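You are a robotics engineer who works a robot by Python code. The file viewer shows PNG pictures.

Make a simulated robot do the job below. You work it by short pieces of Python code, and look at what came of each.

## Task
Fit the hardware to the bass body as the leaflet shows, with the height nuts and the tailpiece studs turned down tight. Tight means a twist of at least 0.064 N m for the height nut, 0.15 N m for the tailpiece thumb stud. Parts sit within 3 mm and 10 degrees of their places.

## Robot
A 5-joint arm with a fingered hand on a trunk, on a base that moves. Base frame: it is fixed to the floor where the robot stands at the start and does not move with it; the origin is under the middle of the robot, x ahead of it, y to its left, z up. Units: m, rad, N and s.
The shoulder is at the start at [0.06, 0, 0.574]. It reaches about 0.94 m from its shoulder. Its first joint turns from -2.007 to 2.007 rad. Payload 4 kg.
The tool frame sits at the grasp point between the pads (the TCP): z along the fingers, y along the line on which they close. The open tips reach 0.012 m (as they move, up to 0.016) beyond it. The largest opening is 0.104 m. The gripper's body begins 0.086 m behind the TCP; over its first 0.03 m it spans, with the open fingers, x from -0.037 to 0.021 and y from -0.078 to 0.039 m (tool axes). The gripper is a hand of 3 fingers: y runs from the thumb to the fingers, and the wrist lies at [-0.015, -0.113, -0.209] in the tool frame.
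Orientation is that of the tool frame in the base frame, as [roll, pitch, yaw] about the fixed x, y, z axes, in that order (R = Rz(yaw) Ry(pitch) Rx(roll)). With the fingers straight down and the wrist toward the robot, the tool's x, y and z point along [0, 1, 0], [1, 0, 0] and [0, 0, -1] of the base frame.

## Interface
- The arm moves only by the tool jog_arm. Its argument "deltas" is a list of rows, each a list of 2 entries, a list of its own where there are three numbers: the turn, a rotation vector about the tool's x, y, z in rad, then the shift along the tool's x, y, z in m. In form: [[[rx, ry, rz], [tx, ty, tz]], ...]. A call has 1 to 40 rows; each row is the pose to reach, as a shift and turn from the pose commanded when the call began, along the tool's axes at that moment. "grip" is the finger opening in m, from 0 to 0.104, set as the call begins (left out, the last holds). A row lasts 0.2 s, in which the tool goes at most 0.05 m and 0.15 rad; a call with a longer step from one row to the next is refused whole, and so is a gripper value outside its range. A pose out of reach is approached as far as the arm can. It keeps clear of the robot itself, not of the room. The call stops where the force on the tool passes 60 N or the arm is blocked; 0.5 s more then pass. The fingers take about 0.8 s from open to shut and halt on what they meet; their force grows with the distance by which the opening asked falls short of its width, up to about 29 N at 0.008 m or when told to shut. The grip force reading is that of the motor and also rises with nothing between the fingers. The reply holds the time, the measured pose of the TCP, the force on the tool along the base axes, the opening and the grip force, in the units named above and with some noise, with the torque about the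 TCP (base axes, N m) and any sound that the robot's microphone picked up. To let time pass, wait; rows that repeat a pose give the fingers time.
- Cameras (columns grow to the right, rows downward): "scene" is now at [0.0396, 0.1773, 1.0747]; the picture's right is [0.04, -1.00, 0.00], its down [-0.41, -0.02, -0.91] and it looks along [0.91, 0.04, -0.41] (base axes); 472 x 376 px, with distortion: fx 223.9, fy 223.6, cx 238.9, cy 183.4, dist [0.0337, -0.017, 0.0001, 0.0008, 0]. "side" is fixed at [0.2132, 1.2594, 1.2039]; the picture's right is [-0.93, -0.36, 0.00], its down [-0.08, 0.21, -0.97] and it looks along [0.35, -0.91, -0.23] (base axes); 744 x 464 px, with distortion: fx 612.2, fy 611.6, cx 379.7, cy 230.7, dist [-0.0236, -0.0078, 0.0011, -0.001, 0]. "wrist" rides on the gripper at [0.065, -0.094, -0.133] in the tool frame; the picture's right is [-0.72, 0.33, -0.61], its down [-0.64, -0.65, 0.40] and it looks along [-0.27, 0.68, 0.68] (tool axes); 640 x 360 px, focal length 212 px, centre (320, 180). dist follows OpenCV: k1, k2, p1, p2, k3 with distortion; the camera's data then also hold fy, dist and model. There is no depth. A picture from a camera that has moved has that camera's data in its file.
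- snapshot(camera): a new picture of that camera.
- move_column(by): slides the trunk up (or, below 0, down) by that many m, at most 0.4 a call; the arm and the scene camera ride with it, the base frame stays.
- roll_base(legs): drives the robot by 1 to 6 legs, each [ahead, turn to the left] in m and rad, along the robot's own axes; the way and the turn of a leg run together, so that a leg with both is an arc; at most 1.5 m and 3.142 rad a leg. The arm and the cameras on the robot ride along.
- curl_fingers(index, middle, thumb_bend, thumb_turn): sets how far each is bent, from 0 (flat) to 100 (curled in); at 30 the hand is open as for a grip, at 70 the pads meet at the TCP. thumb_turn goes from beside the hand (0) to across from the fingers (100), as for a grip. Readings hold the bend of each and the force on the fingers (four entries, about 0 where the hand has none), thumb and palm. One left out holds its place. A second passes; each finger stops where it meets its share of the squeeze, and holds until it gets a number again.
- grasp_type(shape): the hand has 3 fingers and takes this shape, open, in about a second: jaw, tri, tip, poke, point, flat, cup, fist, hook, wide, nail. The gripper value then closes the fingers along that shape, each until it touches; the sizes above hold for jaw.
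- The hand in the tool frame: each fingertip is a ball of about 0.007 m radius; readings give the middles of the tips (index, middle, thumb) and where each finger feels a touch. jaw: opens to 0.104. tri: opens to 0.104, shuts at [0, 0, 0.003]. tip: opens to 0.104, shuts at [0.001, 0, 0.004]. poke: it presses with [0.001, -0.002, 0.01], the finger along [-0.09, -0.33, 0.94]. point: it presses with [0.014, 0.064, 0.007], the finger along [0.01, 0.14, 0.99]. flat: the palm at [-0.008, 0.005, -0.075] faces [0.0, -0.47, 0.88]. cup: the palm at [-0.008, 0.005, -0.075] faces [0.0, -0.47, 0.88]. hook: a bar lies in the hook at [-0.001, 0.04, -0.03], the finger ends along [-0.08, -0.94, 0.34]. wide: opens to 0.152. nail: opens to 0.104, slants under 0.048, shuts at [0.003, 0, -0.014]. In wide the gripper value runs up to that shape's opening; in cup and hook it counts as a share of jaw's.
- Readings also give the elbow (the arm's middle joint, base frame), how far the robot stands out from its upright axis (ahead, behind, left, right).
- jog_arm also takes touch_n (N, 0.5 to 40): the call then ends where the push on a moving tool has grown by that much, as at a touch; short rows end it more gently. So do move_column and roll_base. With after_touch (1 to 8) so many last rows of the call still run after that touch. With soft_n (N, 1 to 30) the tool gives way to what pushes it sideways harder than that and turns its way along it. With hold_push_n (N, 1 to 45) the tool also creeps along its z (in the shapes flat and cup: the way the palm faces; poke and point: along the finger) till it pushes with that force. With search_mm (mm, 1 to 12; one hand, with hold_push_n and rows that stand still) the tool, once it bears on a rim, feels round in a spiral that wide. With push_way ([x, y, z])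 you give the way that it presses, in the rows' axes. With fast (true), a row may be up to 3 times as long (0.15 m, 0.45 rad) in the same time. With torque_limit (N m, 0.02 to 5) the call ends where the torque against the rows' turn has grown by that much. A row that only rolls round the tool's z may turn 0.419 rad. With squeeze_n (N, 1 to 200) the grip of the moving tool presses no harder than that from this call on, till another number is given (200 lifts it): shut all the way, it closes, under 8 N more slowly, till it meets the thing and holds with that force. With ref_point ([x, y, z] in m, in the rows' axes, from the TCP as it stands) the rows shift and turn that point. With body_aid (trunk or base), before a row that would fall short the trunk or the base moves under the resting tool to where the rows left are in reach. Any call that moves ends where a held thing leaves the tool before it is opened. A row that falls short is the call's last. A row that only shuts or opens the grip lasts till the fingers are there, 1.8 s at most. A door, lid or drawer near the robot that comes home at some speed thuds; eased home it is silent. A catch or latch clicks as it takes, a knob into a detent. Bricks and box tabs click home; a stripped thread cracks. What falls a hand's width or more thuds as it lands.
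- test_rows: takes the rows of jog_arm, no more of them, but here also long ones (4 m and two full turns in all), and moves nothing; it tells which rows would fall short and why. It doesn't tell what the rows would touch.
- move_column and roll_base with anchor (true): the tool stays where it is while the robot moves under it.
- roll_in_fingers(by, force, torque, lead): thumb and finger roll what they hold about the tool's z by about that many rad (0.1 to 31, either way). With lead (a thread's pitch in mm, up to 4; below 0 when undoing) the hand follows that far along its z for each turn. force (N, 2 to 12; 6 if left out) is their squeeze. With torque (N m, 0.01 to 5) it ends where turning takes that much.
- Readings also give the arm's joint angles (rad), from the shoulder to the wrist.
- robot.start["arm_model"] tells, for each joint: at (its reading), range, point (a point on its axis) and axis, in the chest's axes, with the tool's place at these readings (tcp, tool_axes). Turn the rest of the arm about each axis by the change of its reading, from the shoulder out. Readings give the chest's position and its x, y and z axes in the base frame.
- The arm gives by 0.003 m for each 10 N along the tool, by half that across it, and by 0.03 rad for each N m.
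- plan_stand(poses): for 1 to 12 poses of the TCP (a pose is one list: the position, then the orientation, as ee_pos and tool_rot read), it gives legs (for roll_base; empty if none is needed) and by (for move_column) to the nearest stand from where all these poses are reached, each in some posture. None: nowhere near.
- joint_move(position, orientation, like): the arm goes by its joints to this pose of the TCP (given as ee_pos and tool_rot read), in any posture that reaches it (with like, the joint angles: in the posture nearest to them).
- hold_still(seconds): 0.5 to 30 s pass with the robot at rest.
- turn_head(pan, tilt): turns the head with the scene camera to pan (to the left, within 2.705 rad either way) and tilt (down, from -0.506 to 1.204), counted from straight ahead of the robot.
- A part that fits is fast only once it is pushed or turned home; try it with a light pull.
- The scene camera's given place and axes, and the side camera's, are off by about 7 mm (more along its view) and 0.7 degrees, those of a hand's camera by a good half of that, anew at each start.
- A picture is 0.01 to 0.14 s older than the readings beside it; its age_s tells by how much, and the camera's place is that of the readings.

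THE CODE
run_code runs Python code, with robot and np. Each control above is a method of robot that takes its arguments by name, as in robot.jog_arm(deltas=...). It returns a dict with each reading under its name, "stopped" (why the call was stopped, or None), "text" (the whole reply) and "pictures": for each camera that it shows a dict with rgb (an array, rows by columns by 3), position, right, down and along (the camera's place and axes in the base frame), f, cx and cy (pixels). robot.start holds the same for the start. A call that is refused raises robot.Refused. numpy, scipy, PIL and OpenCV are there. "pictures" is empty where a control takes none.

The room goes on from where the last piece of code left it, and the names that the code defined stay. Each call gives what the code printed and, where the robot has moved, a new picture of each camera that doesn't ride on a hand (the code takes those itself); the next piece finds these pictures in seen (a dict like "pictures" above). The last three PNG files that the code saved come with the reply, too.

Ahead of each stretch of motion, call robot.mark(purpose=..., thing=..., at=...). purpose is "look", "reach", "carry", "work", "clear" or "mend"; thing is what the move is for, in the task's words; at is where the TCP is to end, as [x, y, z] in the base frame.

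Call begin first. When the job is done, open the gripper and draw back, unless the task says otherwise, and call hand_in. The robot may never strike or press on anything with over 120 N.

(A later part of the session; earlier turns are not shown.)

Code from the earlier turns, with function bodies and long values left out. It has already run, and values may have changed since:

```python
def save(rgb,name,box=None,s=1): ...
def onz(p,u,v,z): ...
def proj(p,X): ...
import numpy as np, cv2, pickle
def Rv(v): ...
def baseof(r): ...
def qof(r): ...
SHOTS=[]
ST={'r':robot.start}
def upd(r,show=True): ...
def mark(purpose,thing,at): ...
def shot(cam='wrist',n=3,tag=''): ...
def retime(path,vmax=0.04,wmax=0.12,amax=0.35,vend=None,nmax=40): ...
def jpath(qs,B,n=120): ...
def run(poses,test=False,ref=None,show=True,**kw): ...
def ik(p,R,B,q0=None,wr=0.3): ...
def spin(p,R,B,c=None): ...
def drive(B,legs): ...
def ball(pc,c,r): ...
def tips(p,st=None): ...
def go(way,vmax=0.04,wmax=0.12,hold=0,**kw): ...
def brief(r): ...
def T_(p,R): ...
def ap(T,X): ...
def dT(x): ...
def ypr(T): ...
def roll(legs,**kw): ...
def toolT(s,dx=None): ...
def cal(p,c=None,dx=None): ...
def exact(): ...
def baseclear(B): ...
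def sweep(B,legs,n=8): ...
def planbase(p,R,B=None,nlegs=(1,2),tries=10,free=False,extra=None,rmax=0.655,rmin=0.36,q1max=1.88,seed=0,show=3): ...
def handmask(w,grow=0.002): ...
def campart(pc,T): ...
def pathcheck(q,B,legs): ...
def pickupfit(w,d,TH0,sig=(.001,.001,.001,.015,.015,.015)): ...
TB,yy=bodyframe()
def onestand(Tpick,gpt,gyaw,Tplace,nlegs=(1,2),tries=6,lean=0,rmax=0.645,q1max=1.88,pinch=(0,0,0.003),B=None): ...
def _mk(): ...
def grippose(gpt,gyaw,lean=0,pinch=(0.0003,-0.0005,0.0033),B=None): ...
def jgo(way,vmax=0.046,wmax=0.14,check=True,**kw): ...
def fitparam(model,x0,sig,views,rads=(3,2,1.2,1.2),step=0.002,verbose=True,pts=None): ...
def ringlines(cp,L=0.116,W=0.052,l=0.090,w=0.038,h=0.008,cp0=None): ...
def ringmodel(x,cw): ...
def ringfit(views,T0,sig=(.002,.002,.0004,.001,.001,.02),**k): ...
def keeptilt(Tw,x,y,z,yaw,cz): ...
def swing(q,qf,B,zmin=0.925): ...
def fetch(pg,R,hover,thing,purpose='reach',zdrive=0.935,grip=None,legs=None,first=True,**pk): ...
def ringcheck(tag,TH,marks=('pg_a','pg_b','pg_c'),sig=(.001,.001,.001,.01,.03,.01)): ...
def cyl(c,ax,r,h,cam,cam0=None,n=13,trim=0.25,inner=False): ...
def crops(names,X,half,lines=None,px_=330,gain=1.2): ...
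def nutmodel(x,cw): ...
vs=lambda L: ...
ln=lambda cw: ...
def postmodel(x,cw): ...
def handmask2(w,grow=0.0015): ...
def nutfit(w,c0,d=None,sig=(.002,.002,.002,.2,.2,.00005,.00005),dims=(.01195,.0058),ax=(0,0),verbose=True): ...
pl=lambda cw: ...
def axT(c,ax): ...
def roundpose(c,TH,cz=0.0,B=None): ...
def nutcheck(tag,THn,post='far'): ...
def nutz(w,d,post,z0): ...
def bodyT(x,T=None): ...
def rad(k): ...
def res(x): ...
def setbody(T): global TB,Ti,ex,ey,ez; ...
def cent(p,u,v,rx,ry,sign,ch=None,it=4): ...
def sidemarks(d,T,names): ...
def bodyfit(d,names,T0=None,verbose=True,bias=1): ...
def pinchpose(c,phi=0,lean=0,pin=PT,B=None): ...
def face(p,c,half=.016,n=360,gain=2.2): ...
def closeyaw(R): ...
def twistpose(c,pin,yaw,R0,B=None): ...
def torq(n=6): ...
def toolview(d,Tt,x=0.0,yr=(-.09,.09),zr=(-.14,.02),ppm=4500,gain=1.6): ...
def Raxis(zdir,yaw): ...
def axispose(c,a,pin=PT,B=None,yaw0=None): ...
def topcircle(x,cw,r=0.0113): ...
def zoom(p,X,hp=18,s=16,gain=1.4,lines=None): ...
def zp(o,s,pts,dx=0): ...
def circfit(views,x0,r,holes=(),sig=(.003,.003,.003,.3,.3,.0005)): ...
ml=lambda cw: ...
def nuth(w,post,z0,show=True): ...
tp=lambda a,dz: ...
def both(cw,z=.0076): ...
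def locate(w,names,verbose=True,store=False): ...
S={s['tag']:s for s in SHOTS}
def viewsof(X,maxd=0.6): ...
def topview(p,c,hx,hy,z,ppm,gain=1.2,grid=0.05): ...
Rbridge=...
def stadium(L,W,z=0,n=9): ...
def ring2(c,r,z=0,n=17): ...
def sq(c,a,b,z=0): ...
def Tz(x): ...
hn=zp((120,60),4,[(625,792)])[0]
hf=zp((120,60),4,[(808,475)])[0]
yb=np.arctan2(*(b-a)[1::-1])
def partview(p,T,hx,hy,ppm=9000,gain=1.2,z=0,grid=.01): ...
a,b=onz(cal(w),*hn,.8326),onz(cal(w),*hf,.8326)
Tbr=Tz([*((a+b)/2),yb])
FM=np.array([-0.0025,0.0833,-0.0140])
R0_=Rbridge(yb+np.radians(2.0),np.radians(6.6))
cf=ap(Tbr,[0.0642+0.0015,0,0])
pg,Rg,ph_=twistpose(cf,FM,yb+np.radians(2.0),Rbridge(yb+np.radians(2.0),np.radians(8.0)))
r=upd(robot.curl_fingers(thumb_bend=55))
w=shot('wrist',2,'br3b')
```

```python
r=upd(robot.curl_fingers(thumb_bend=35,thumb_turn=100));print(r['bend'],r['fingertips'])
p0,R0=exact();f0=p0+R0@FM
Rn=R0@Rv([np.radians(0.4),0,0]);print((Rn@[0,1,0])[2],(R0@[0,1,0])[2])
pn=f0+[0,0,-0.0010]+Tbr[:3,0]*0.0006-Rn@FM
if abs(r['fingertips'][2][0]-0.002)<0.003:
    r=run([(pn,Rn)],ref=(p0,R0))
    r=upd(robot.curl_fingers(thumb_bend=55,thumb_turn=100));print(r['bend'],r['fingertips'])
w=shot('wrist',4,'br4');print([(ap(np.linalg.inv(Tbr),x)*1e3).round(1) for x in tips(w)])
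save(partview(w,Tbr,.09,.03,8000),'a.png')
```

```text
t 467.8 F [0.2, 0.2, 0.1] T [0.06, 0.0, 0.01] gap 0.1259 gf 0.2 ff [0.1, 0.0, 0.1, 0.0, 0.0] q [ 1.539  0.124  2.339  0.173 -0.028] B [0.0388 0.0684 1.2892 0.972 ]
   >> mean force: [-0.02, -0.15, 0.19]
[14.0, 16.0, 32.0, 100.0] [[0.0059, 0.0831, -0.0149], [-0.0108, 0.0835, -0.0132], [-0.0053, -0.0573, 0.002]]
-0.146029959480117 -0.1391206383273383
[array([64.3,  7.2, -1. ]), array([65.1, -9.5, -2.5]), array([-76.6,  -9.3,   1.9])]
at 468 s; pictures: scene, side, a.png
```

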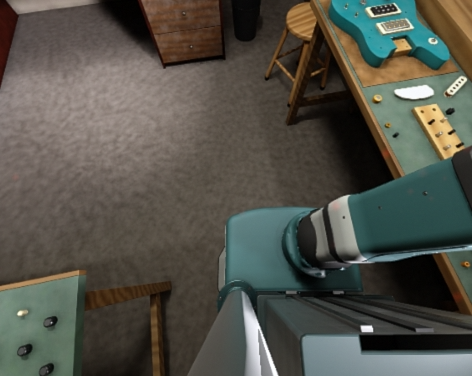

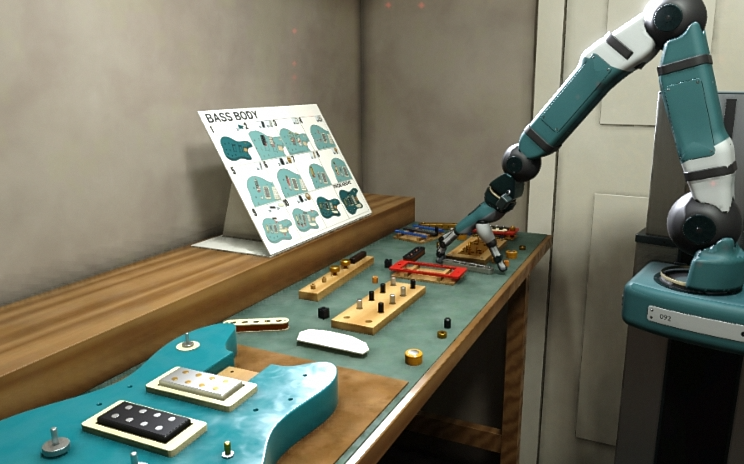

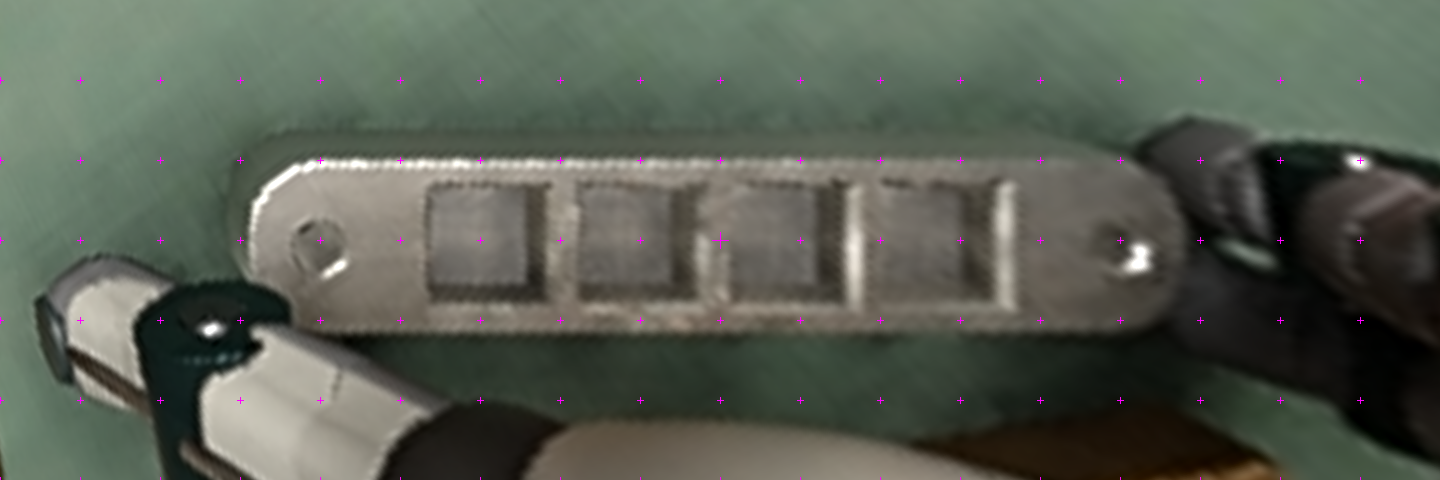

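```python
Rn=R0@Rv([-np.radians(0.4),0,0]);print((Rn@[0,1,0])[2],(R0@[0,1,0])[2])
pn=f0+[0,0,-0.0010]+Tbr[:3,0]*0.0006-Rn@FM
r=run([(pn,Rn)]*3,ref=(p0,R0));print(r['bend'],r['fingertips'])
w=shot('wrist',4,'br4');print([(ap(np.linalg.inv(Tbr),x)*1e3).round(1) for x in tips(w)])
save(partview(w,Tbr,.09,.03,8000),'a.png')
```

```text
-0.13220453663091747 -0.1391206383273383
t 468.9 F [-0.6, 0.2, 0.2] T [-0.01, -0.01, -0.02] gap 0.1271 gf 0.1 ff [0.0, 0.1, 0.0, 0.0, 0.0] q [ 1.539  0.126  2.342  0.157 -0.03 ] B [0.0388 0.0684 1.2892 0.972 ]
   >> mean force: [-0.26, -0.28, 0.06]
   err mm [ 0.0969 -0.8434  0.7259] rot deg [ 0.0934 -0.0221  0.0921]
[14.0, 16.0, 33.0, 98.0] [[0.0059, 0.0831, -0.0149], [-0.0108, 0.0835, -0.0132], [0.0001, -0.0581, 0.0019]]
[array([66. ,  7.3, -1.8]), array([66.8, -9.4, -3.3]), array([-75.9,  -4.1,   0. ])]
at 469 s; pictures: scene, side, a.png
```

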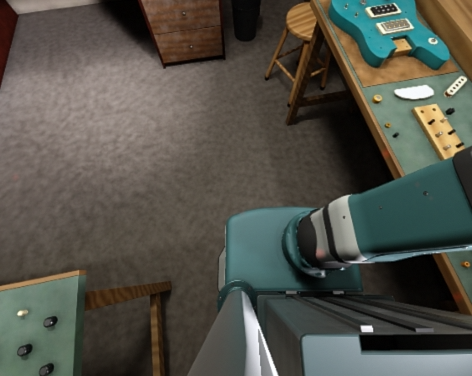

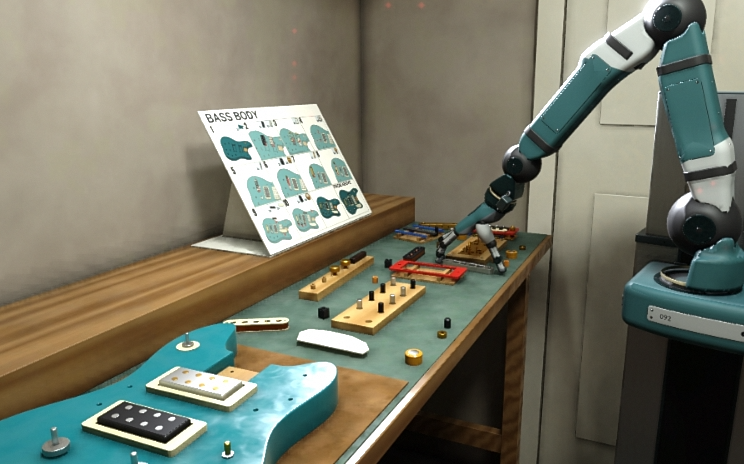

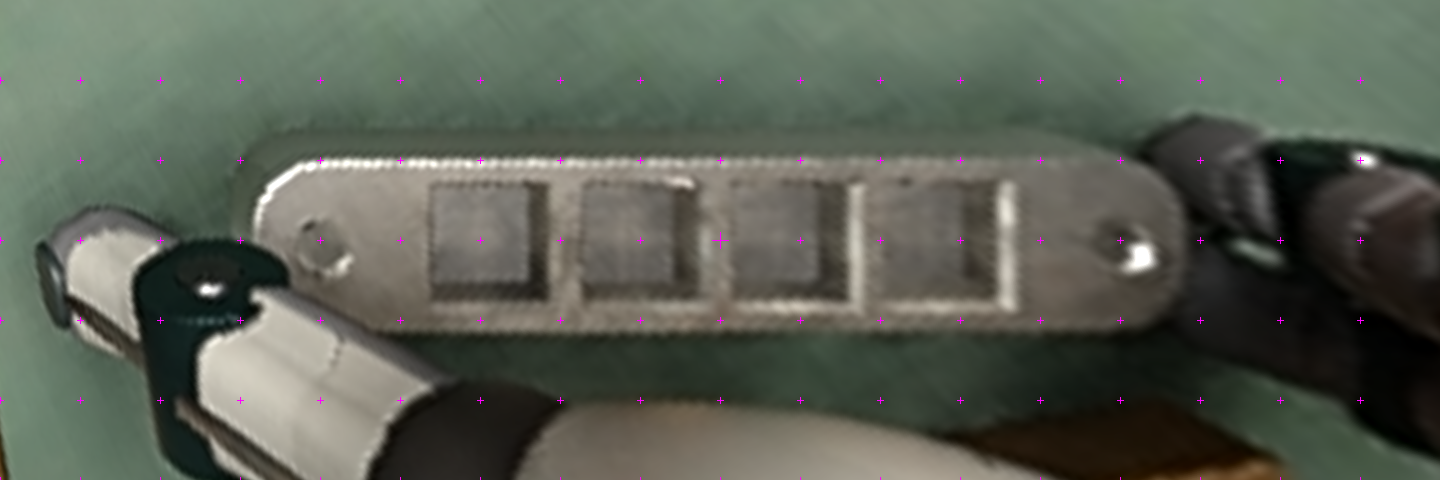

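```python
r=upd(robot.curl_fingers(thumb_bend=52,thumb_turn=100));print(r['bend'],r['fingertips'])
w=shot('wrist',4,'br5');print([(ap(np.linalg.inv(Tbr),x)*1e3).round(1) for x in tips(w)])
save(partview(w,Tbr,.09,.03,8000),'a.png')
```

```text
t 470.0 F [0.0, 0.7, -0.1] T [-0.01, 0.02, 0.02] gap 0.123 gf 0.1 ff [0.0, 0.0, 0.0, 0.0, 0.0] q [ 1.539  0.126  2.342  0.157 -0.03 ] B [0.0388 0.0684 1.2892 0.972 ]
   >> mean force: [0.14, -0.01, -0.01]
[14.0, 16.0, 33.0, 100.0] [[0.0059, 0.0831, -0.0149], [-0.0108, 0.0835, -0.0132], [-0.0033, -0.0536, 0.0032]]
[array([66. ,  7.2, -1.8]), array([66.8, -9.5, -3.3]), array([-71.4,  -7.4,  -1.8])]
at 470 s; pictures: scene, side, a.png
```

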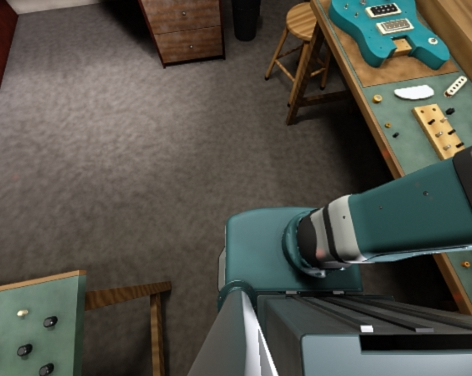

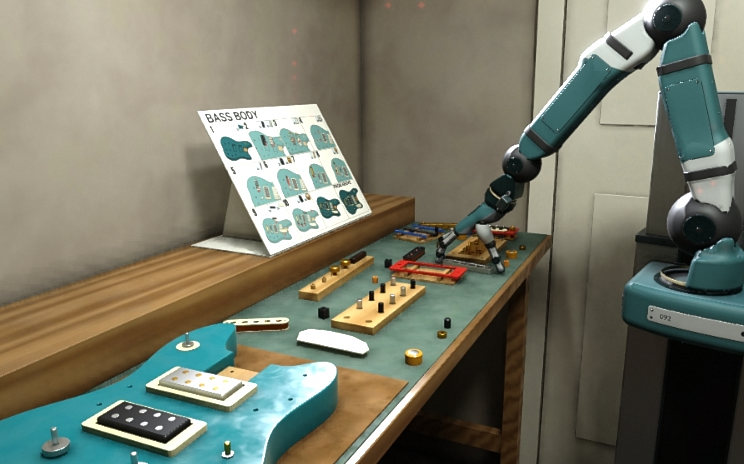

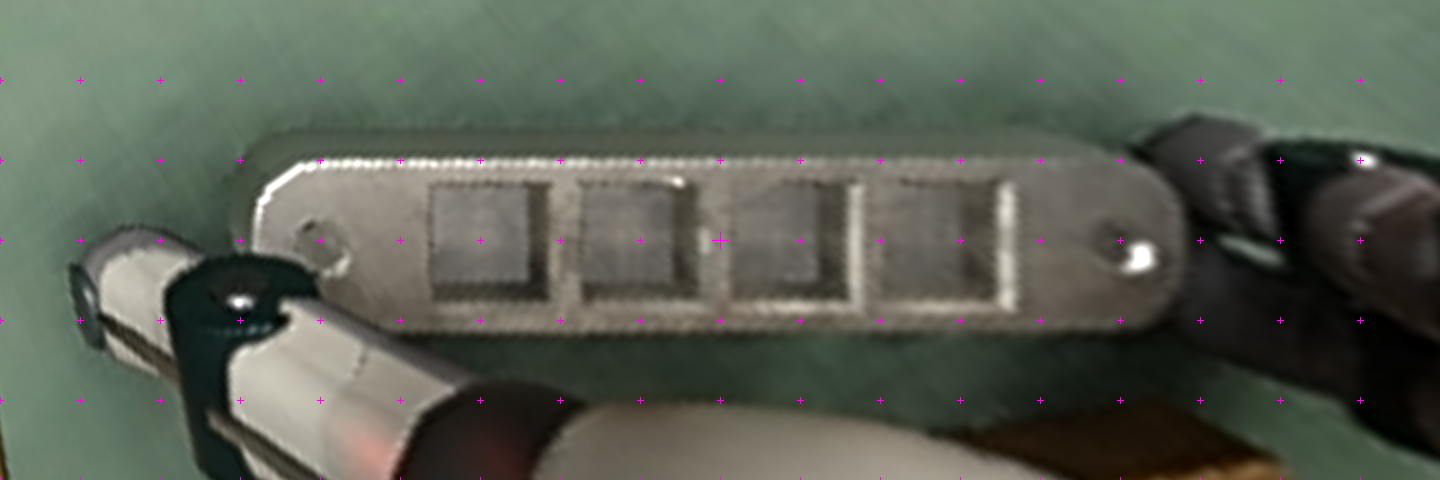

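```python
r=upd(robot.hold_still(seconds=0.5));print(r['bend'],r['fingertips'],r['text'][-200:])
w=shot('wrist',4,'br6');print([(ap(np.linalg.inv(Tbr),x)*1e3).round(1) for x in tips(w)])
save(partview(w,Tbr,.09,.03,8000),'a.png')
```

```text
t 470.5 F [0.2, -0.3, 0.3] T [-0.01, -0.02, 0.01] gap 0.1228 gf 0.0 ff [0.0, 0.0, 0.0, 0.0, 0.1] q [ 1.539  0.126  2.342  0.157 -0.03 ] B [0.0388 0.0684 1.2892 0.972 ]
   >> mean force: [-0.1, 0.28, 0.0]
[14.0, 16.0, 33.0, 100.0] [[0.0059, 0.0831, -0.0149], [-0.0108, 0.0835, -0.0132], [-0.0039, -0.0526, 0.0027]] 668, 1.286]
stands out: [0.286, 0.286, 0.326, 0.515]
chest position: [0.0388, 0.0684, 0.972]
chest axes: [[0.2779, 0.9606, 0.0], [-0.9606, 0.2779, 0.0], [0.0, 0.0, 1.0]]
head pan, tilt: [0.002, 1.203]
[array([66. ,  7.3, -1.8]), array([66.8, -9.4, -3.3]), array([-70.4,  -7.9,  -1.5])]
at 471 s; pictures: scene, side, a.png
```

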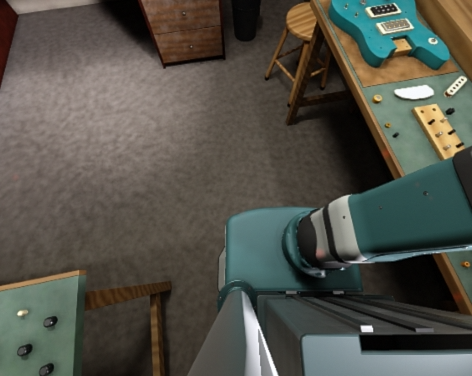

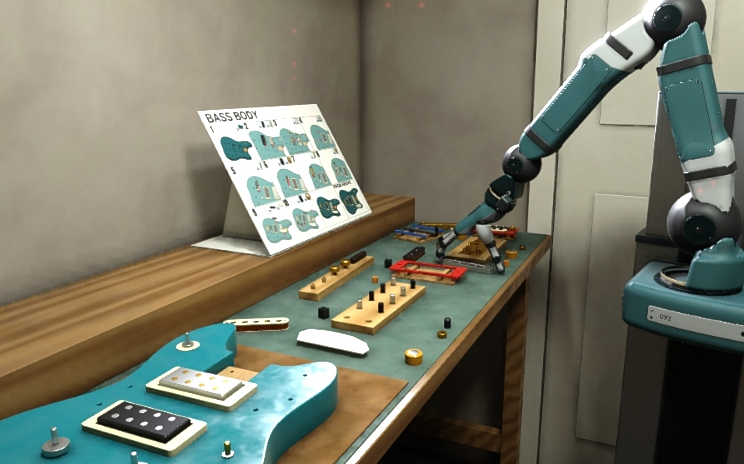

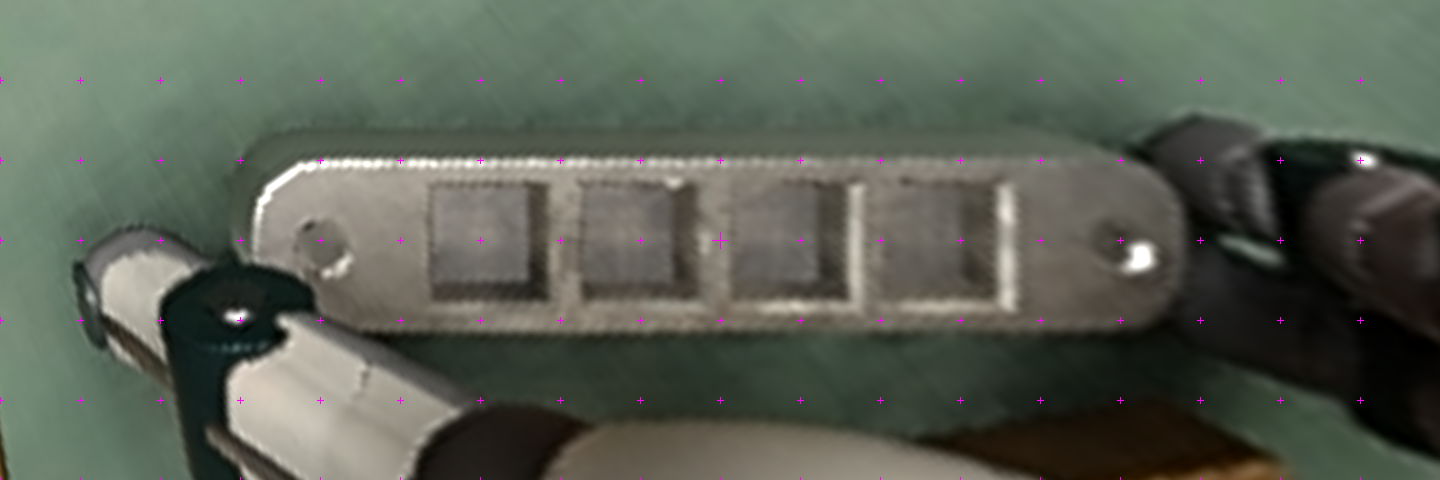

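```python
p0,R0=exact();f0=p0+R0@FM
pn,Rn,ph_=twistpose(f0,FM,closeyaw(R0)-np.radians(2.8),R0);print(np.degrees(ph_))
r=run([(pn,Rn)],ref=(p0,R0))
r=upd(robot.curl_fingers(thumb_bend=70,thumb_turn=100));print(r['bend'],r['fingertips'])
w=shot('wrist',4,'br7');print([(ap(np.linalg.inv(Tbr),x)*1e3).round(1) for x in tips(w)])
save(partview(w,Tbr,.09,.03,8000),'a.png')
```

```text
1.8027482650058848
t 471.2 F [0.4, -0.3, -0.6] T [-0.01, -0.01, 0.04] gap 0.1236 gf 0.1 ff [0.1, 0.0, 0.0, 0.0, 0.0] q [1.532 0.124 2.347 0.154 0.04 ] B [0.0389 0.0684 1.2892 0.972 ]
   err mm [-2.4113  0.6257  0.0817] rot deg [ 0.0118 -0.1041 -0.0918]
t 472.5 F [-0.1, 0.2, 2.0] T [0.0, 0.09, 0.04] gap 0.1109 gf 5.6 ff [2.6, 2.8, 0.0, 0.1, 6.0] q [1.532 0.124 2.346 0.159 0.038] B [0.0387 0.0685 1.2892 0.972 ]
   >> mean force: [-0.08, 0.13, 0.58] | touch: [[0.0028, 0.08, -0.015], [-0.008, 0.0811, -0.0132], [-0.0049, -0.0328, 0.0014]]
[13.0, 15.0, 33.0, 100.0] [[0.006, 0.0838, -0.0152], [-0.0122, 0.0849, -0.0147], [-0.0059, -0.0396, 0.005]]
[array([65.6,  8.3, -0.2]), array([66.4, -9.8, -1.2]), array([-59.5,  -1.8,  -4.1])]
at 472 s; pictures: scene, side, a.png
```

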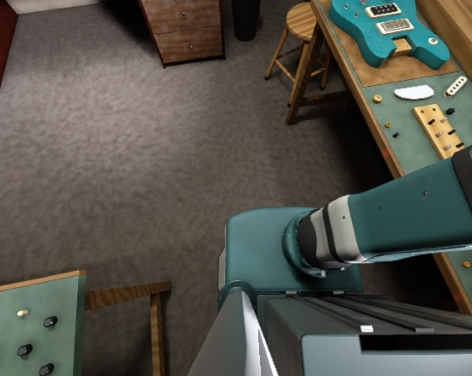

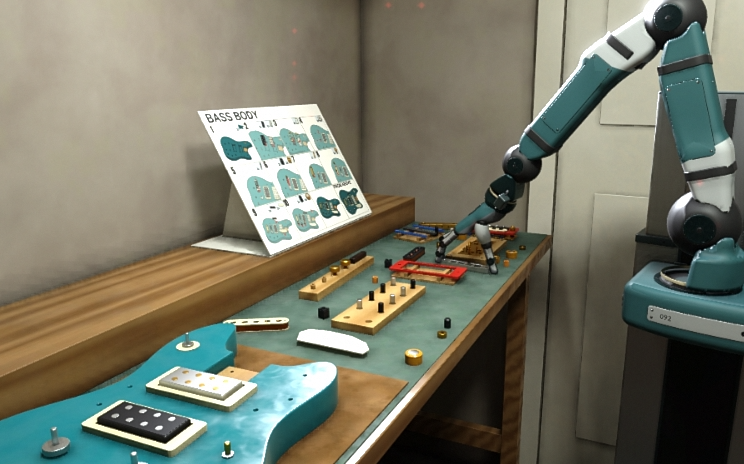

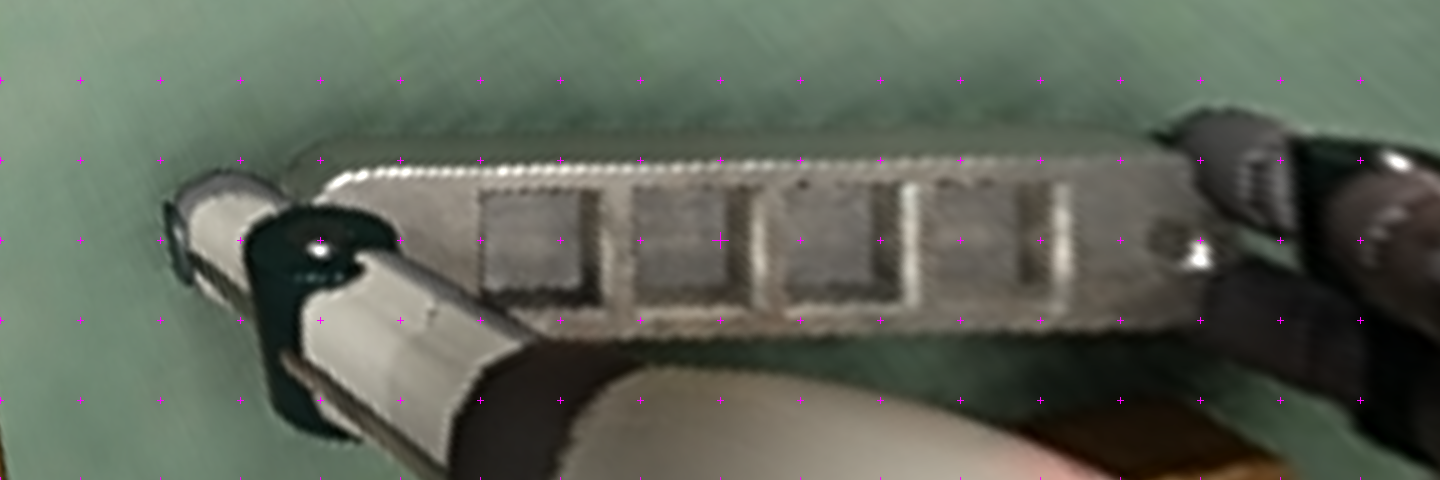

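```python
mark('carry','bridge',ap(TB,[-0.02,0.062,0.02]))
p0,R0=exact()
r=run([(p0+[0,0,z],R0) for z in [.002,.006,.013,.022,.031,.037,.04,.04]],ref=(p0,R0));print(r['fingertips'])
w=shot('wrist',5,'br8');d=shot('side',6,'side_br8')
Th=toolT(w)@np.linalg.inv(toolT(S['br7'] if 'br7' in S else [s for s in SHOTS if s['tag']=='br7'][0]))@Tbr
save(partview(w,Th,.09,.03,8000),'a.png');save(d['rgb'],'b.png',(410,200,540,290),8)
```

```text
t 474.2 F [0.2, -0.3, -0.6] T [-0.01, 0.02, 0.02] gap 0.1106 gf 4.3 ff [2.4, 3.0, 0.0, 0.1, 4.4] q [1.532 0.033 2.309 0.284 0.038] B [0.0388 0.0684 1.2892 0.972 ]
   >> touch: [[0.0028, 0.0804, -0.0148], [-0.0085, 0.0818, -0.014], [-0.0031, -0.0335, 0.0023]]
   err mm [ 1.2366  0.0644 -0.3934] rot deg [-0.0087 -0.0641 -0.0041]
[[0.006, 0.0838, -0.0152], [-0.0122, 0.0849, -0.0147], [-0.0029, -0.0386, 0.0063]]
at 474 s; pictures: scene, side, a.png, b.png
```

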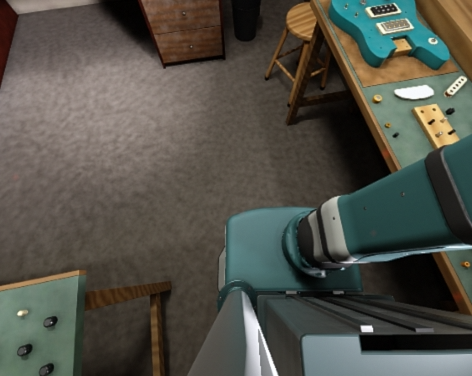

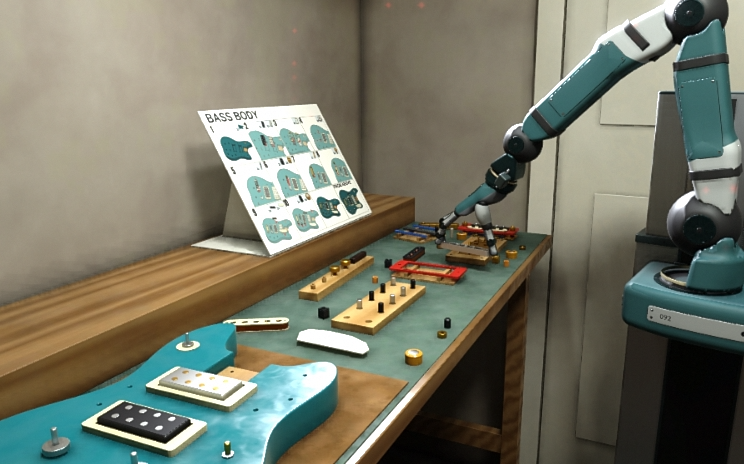

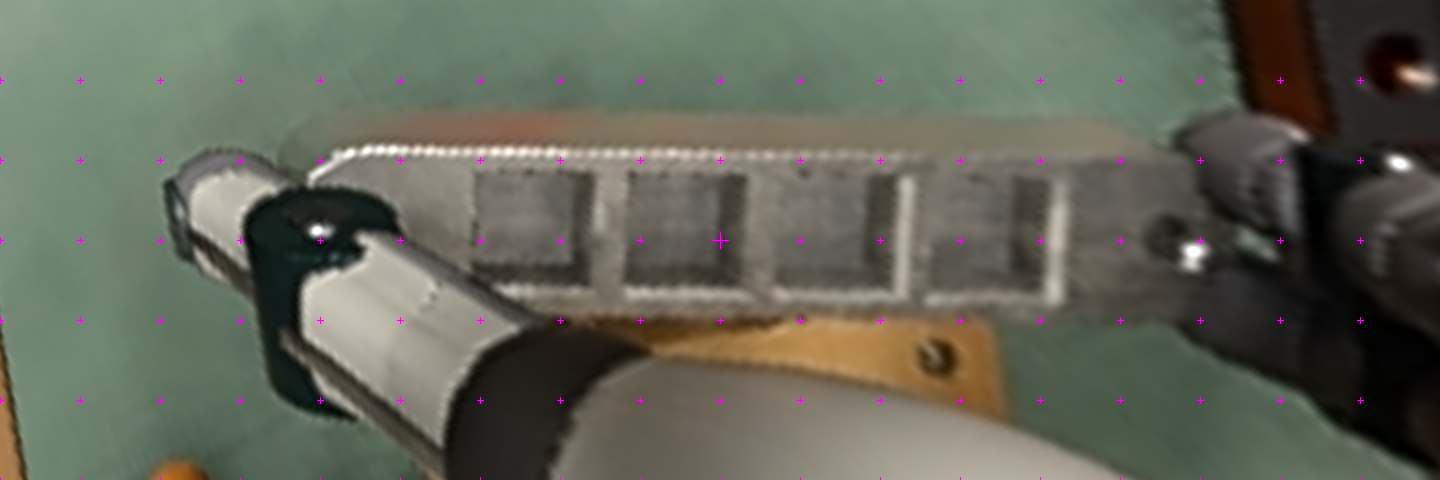

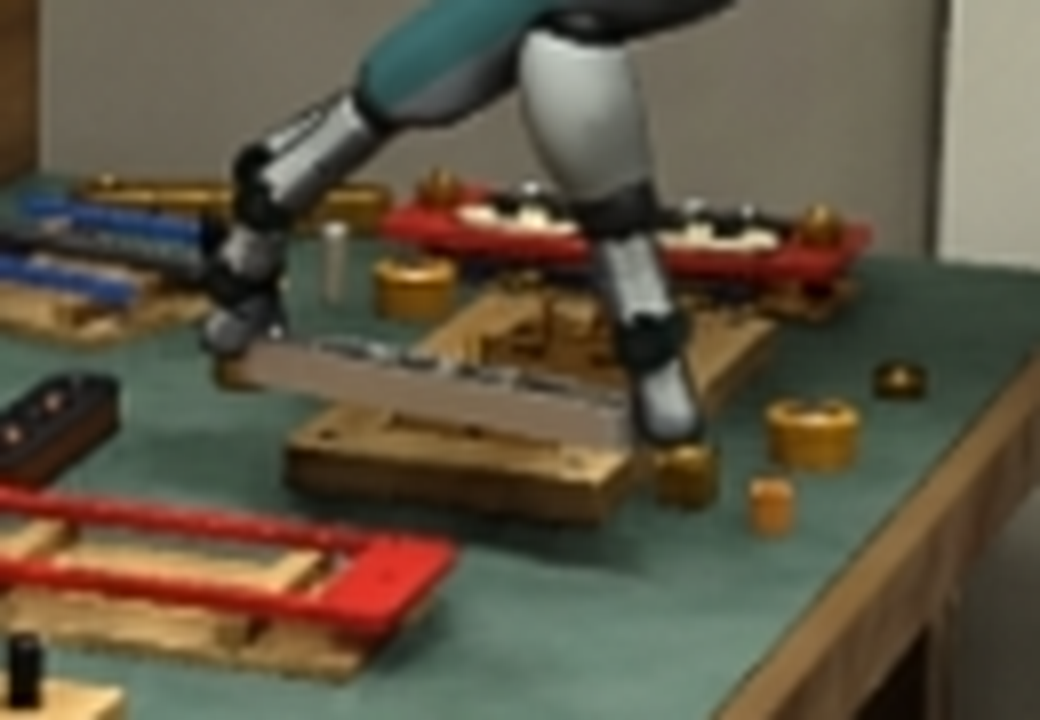

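```python
S={s['tag']:s for s in SHOTS}
def rrect(L,W,r,z=0,n=5):
    out=[];t=np.linspace(0,np.pi/2,n)
    for sx,sy in [(1,1),(-1,1),(-1,-1),(1,-1)]: out.append(np.c_[sx*(L/2-r+r*np.cos(t)),sy*(W/2-r+r*np.sin(t)),np.full(n,z)])
    for sy in (1,-1): out.append(np.array([[-(L/2-r),sy*W/2,z],[L/2-r,sy*W/2,z]]))
    return out
BRL=rrect(.117,.022,.009,-.0003)+sum([sq([x,0],.0158,.0158) for x in(-.0285,-.0095,.0095,.0285)],[])+[ring2([x,0],.0033) for x in(-.05,.05)]
def brlines(T,cw,bottom=True):
    L=[ap(T,l) for l in BRL]
    if bottom:
        sy=np.sign(ap(np.linalg.inv(T),cw)[1]);L.append(ap(T,np.array([[-.049,sy*.011,-.012],[.049,sy*.011,-.012]])))
    return L
def polymask(w,parts,grow=0):
    m=np.zeros((360,640),np.uint8);pc=cal(w);Tt=toolT(w)
    for seg in parts:
        P=np.vstack([ball(ap(Tt,c),r,pc['position']) if False else ap(Tt,c)+r*np.array([[np.cos(a)*np.cos(b),np.sin(a)*np.cos(b),np.sin(b)] for a in np.linspace(0,6.28,12) for b in np.linspace(-1.5,1.5,7)]) for c,r in seg])
        cv2.fillConvexPoly(m,cv2.convexHull(np.round(proj(pc,P)).astype(np.int32)),1)
    return m
print(handmask(w).dtype,handmask(w).max(),handmask(w).mean())
def widemask(w):
    t=np.array(w['state']['fingertips'])
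    return polymask(w,[[(t[0],.008),(t[0]+[0,0,-.03],.009)],[(t[1],.008),(t[1]+[0,0,-.03],.009)],[(t[2],.009),(t[2]+[0,.002,-.017],.012)],[(t[2]+[0,.002,-.017],.012),((0,-.033,-.05),.013)],[((0,-.033,-.05),.014),((0,-.02,-.08),.026)]]).astype(handmask(w).dtype)
x=fitparam(lambda x,cw:brlines(Tbr@dT(x),cw,False),np.zeros(6),(.001,.001,.0005,.002,.002,.02),[(cal(S['br1']),None,1),(cal(S['br2']),widemask(S['br2']),1)],rads=(1.5,1,1))
save(crops([S['br1'],S['br2']],Tbr[:3,3],.075,lambda cw:brlines(Tbr@dT(x),cw),px_=750,gain=1.2),'a.png')
```

```text
uint8 1 0.2340407986111111
   n 422 med px 0.21 x [ 0.21 -0.46 -1.33  1.01  1.04  1.14] +- [0.11 0.09 0.2  1.94 1.78 1.29]
at 474 s; pictures: a.png
```

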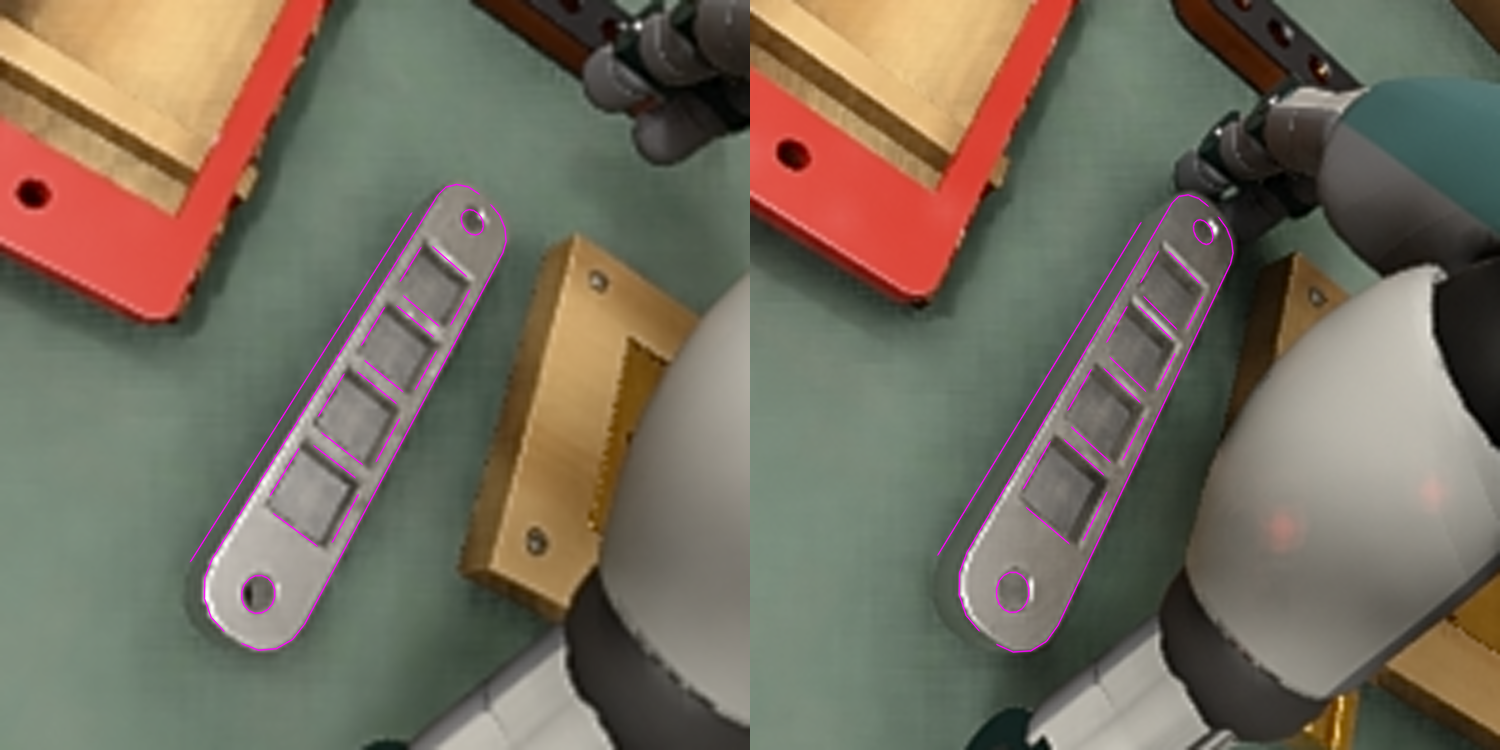

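```python
Tbr2=Tbr@dT(x)
def brlines(T,cw,bottom=True):
    L=[ap(T,l) for l in BRL]
    if bottom:
        sy=np.sign(ap(np.linalg.inv(T),cw)[1]);L.append(ap(T,np.array([[-.049,sy*.011,-.0105],[.049,sy*.011,-.0105]])))
    return L
Th=toolT(w)@np.linalg.inv(toolT(S['br7']))@Tbr2@dT([.0058,0,0,0,0,0])
x=fitparam(lambda x,cw:brlines(Th@dT(x),cw),np.zeros(6),(.002,.002,.001,.04,.015,.03),[(cal(w),widemask(w),1)],rads=(2,1.5,1,1))
Th=Th@dT(x);THb=np.linalg.inv(toolT(w))@Th;print(THb.round(4),ypr(Th))
save(crops([w,d],Th[:3,3],.075,lambda cw:brlines(Th,cw),px_=750,gain=1.2),'a.png')
Tpl=TB@T_([0,.062,.019],np.eye(3)) if False else None
Tpl=TB.copy();Tpl[:3,3]=ap(TB,[0,.062,.019])
Tt=Tpl@np.linalg.inv(THb);print(Tt.round(3))
sol=planbase(Tt[:3,3],Tt[:3,:3],nlegs=(1,2),tries=6,rmin=0.33)
```

```text
n 187 med px 0.20 x [ -0.02   0.36  -0.28  78.79  -5.78 -11.8 ] +- [0.39 0.24 0.56 8.65 7.16 3.58]
[[ 0.0024  0.9981 -0.061  -0.0033]
 [ 0.9906 -0.0107 -0.1361  0.025 ]
 [-0.1365 -0.0601 -0.9888 -0.0061]
 [ 0.      0.      0.      1.    ]] [-15.7208  -0.3593   4.5729]
[[ 0.052  0.989 -0.139  0.609]
 [ 0.997 -0.06  -0.053  0.891]
 [-0.061 -0.136 -0.989  0.88 ]
 [ 0.     0.     0.     1.   ]]
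  cost 0.97 [[0.84, 0.355]] B [0.126 0.899] 94 q1,r [1.8  0.43] clear 0.0
  cost 1.08 [[0.292, 0.188], [0.544, 0.067]] B [0.126 0.898] 88 q1,r [1.7  0.42] clear 0.0
at 474 s; pictures: a.png
```

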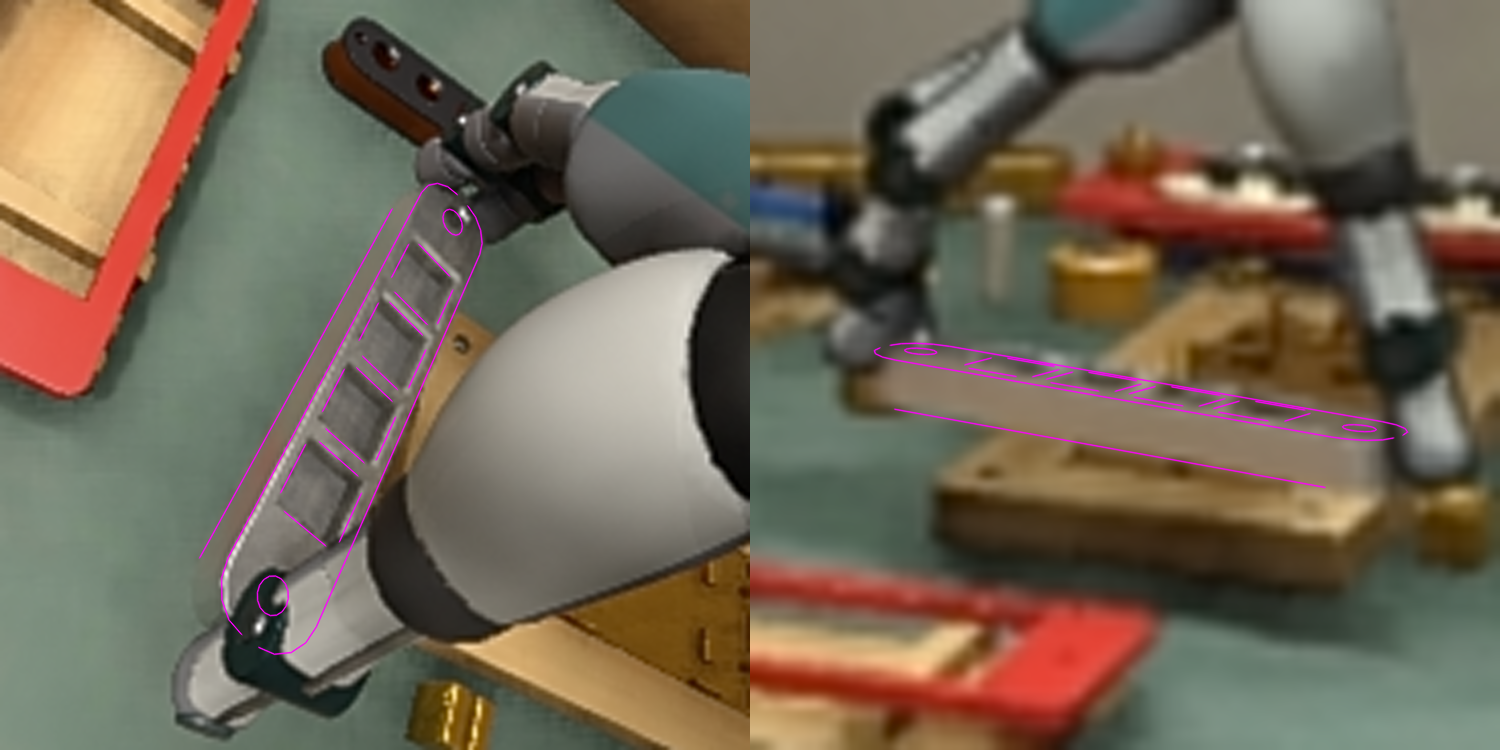

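```python
sol=planbase(Tt[:3,3],Tt[:3,:3],nlegs=(1,2),tries=8,rmin=0.455,q1max=1.85)
B=baseof(ST['r'])
for l in sol[:2]: print(l,[round(baseclear(b),3) for b in sweep(B,l)])
```

```text
cost 1.09 [[0.284, 0.213], [0.556, 0.107]] B [0.097 0.903] 92 q1,r [1.77 0.45] clear 0.027
  cost 2.05 [[0.036, -2.28], [-1.024, -0.835]] B [-0.094  1.054] -105 q1,r [-1.67  0.66] clear 0.0
[[0.2842 0.2126]
 [0.5559 0.1065]] [np.float64(0.147), np.float64(0.151), np.float64(0.151), np.float64(0.149), np.float64(0.145), np.float64(0.143), np.float64(0.141), np.float64(0.137), np.float64(0.135), np.float64(0.134), np.float64(0.135), np.float64(0.136), np.float64(0.117), np.float64(0.078), np.float64(0.047), np.float64(0.027)]
[[ 0.0363 -2.2801]
 [-1.0241 -0.8346]] [np.float64(0.116), np.float64(0.098), np.float64(0.091), np.float64(0.095), np.float64(0.095), np.float64(0.053), np.float64(0.015), np.float64(0.0), np.float64(0.075), np.float64(0.091), np.float64(0.103), np.float64(0.152), np.float64(0.234), np.float64(0.275), np.float64(0.235), np.float64(0.205)]
at 474 s; pictures: none, as the robot has not moved
```

```python
legs=sol[0];Bn=drive(B,legs)
ph,Rh,_=spin(Tt[:3,3]+[0,0,0.042],Tt[:3,:3],Bn);qh,e1,e2=ik(ph,Rh,Bn);print(qh,e1,e2);print(pathcheck(qh,B,legs))
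p0,R0=exact();q1_=ik(*spin(p0+[0.005,0,0.03],R0,B)[:2],B)[0]
path=jpath([qof(ST['r']),q1_,qh],B)
r=run(retime(path,0.035,0.1,amax=0.25),ref=exact(),show=False);brief(r)
if r['grip_force']>3:
    roll(legs)
w=shot('wrist',5,'br9');d=shot('side',6,'side_br9');print(ST['r']['fingertips'])
save(w['rgb'],'a.png',(120,60,520,360),4)
```

```text
[ 1.7689  0.2228  1.8842  0.5222 -0.1247] 3.2479089242863424e-07 4.055982314473931e-06
(np.float64(0.11696693423157896), array([[ 0.5317, -0.0663,  0.9224],
       [ 0.5421, -0.0284,  0.9224],
       [ 0.5516,  0.0097,  0.9224],
       [ 0.5604,  0.048 ,  0.9224],
       [ 0.5683,  0.0865,  0.9224],
       [ 0.5754,  0.1251,  0.9224],
       [ 0.5817,  0.1639,  0.9224],
       [ 0.5871,  0.2028,  0.9224],
       [ 0.5918,  0.2418,  0.9224],
       [ 0.5956,  0.2809,  0.9224],
       [ 0.5998,  0.3418,  0.9224],
       [ 0.6033,  0.4027,  0.9224],
       [ 0.6063,  0.4637,  0.9224],
       [ 0.6085,  0.5247,  0.9224],
       [ 0.6102,  0.5857,  0.9224],
       [ 0.6111,  0.6467,  0.9224],
       [ 0.6115,  0.7077,  0.9224],
       [ 0.6111,  0.7687,  0.9224],
       [ 0.6101,  0.8297,  0.9224],
       [ 0.6085,  0.8908,  0.9224]]))
t 476.7 F [0.2, -0.1, -0.9] T [-0.01, 0.04, 0.01] gap 0.1104 gf 4.4 ff [2.5, 3.0, 0.1, 0.0, 4.2] q [ 1.77   0.225  1.881  0.525 -0.124] B [0.0388 0.0684 1.2892 0.972 ]
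   >> touch: [[0.0023, 0.0798, -0.0149], [-0.0084, 0.0806, -0.013], [-0.0031, -0.0331, 0.0032]]
t 481.5 F [-0.6, -0.3, -2.5] T [0.02, 0.01, 0.0] gap 0.1101 gf 4.9 ff [2.5, 2.9, 0.0, 0.0, 4.0] q [ 1.77   0.225  1.88   0.525 -0.124] B [0.0989 0.9008 1.6124 0.9714]
   >> touch: [[0.0029, 0.08, -0.0158], [-0.0076, 0.0809, -0.0132], [-0.0035, -0.0326, 0.0028]]
   base err mm [ 1.896 -2.451] deg 0.23294507998482025 tcp [0.6102 0.8898 0.9221]
[[0.006, 0.0838, -0.0152], [-0.0122, 0.0849, -0.0147], [-0.0029, -0.0386, 0.0063]]
at 481 s; pictures: scene, side, a.png
```

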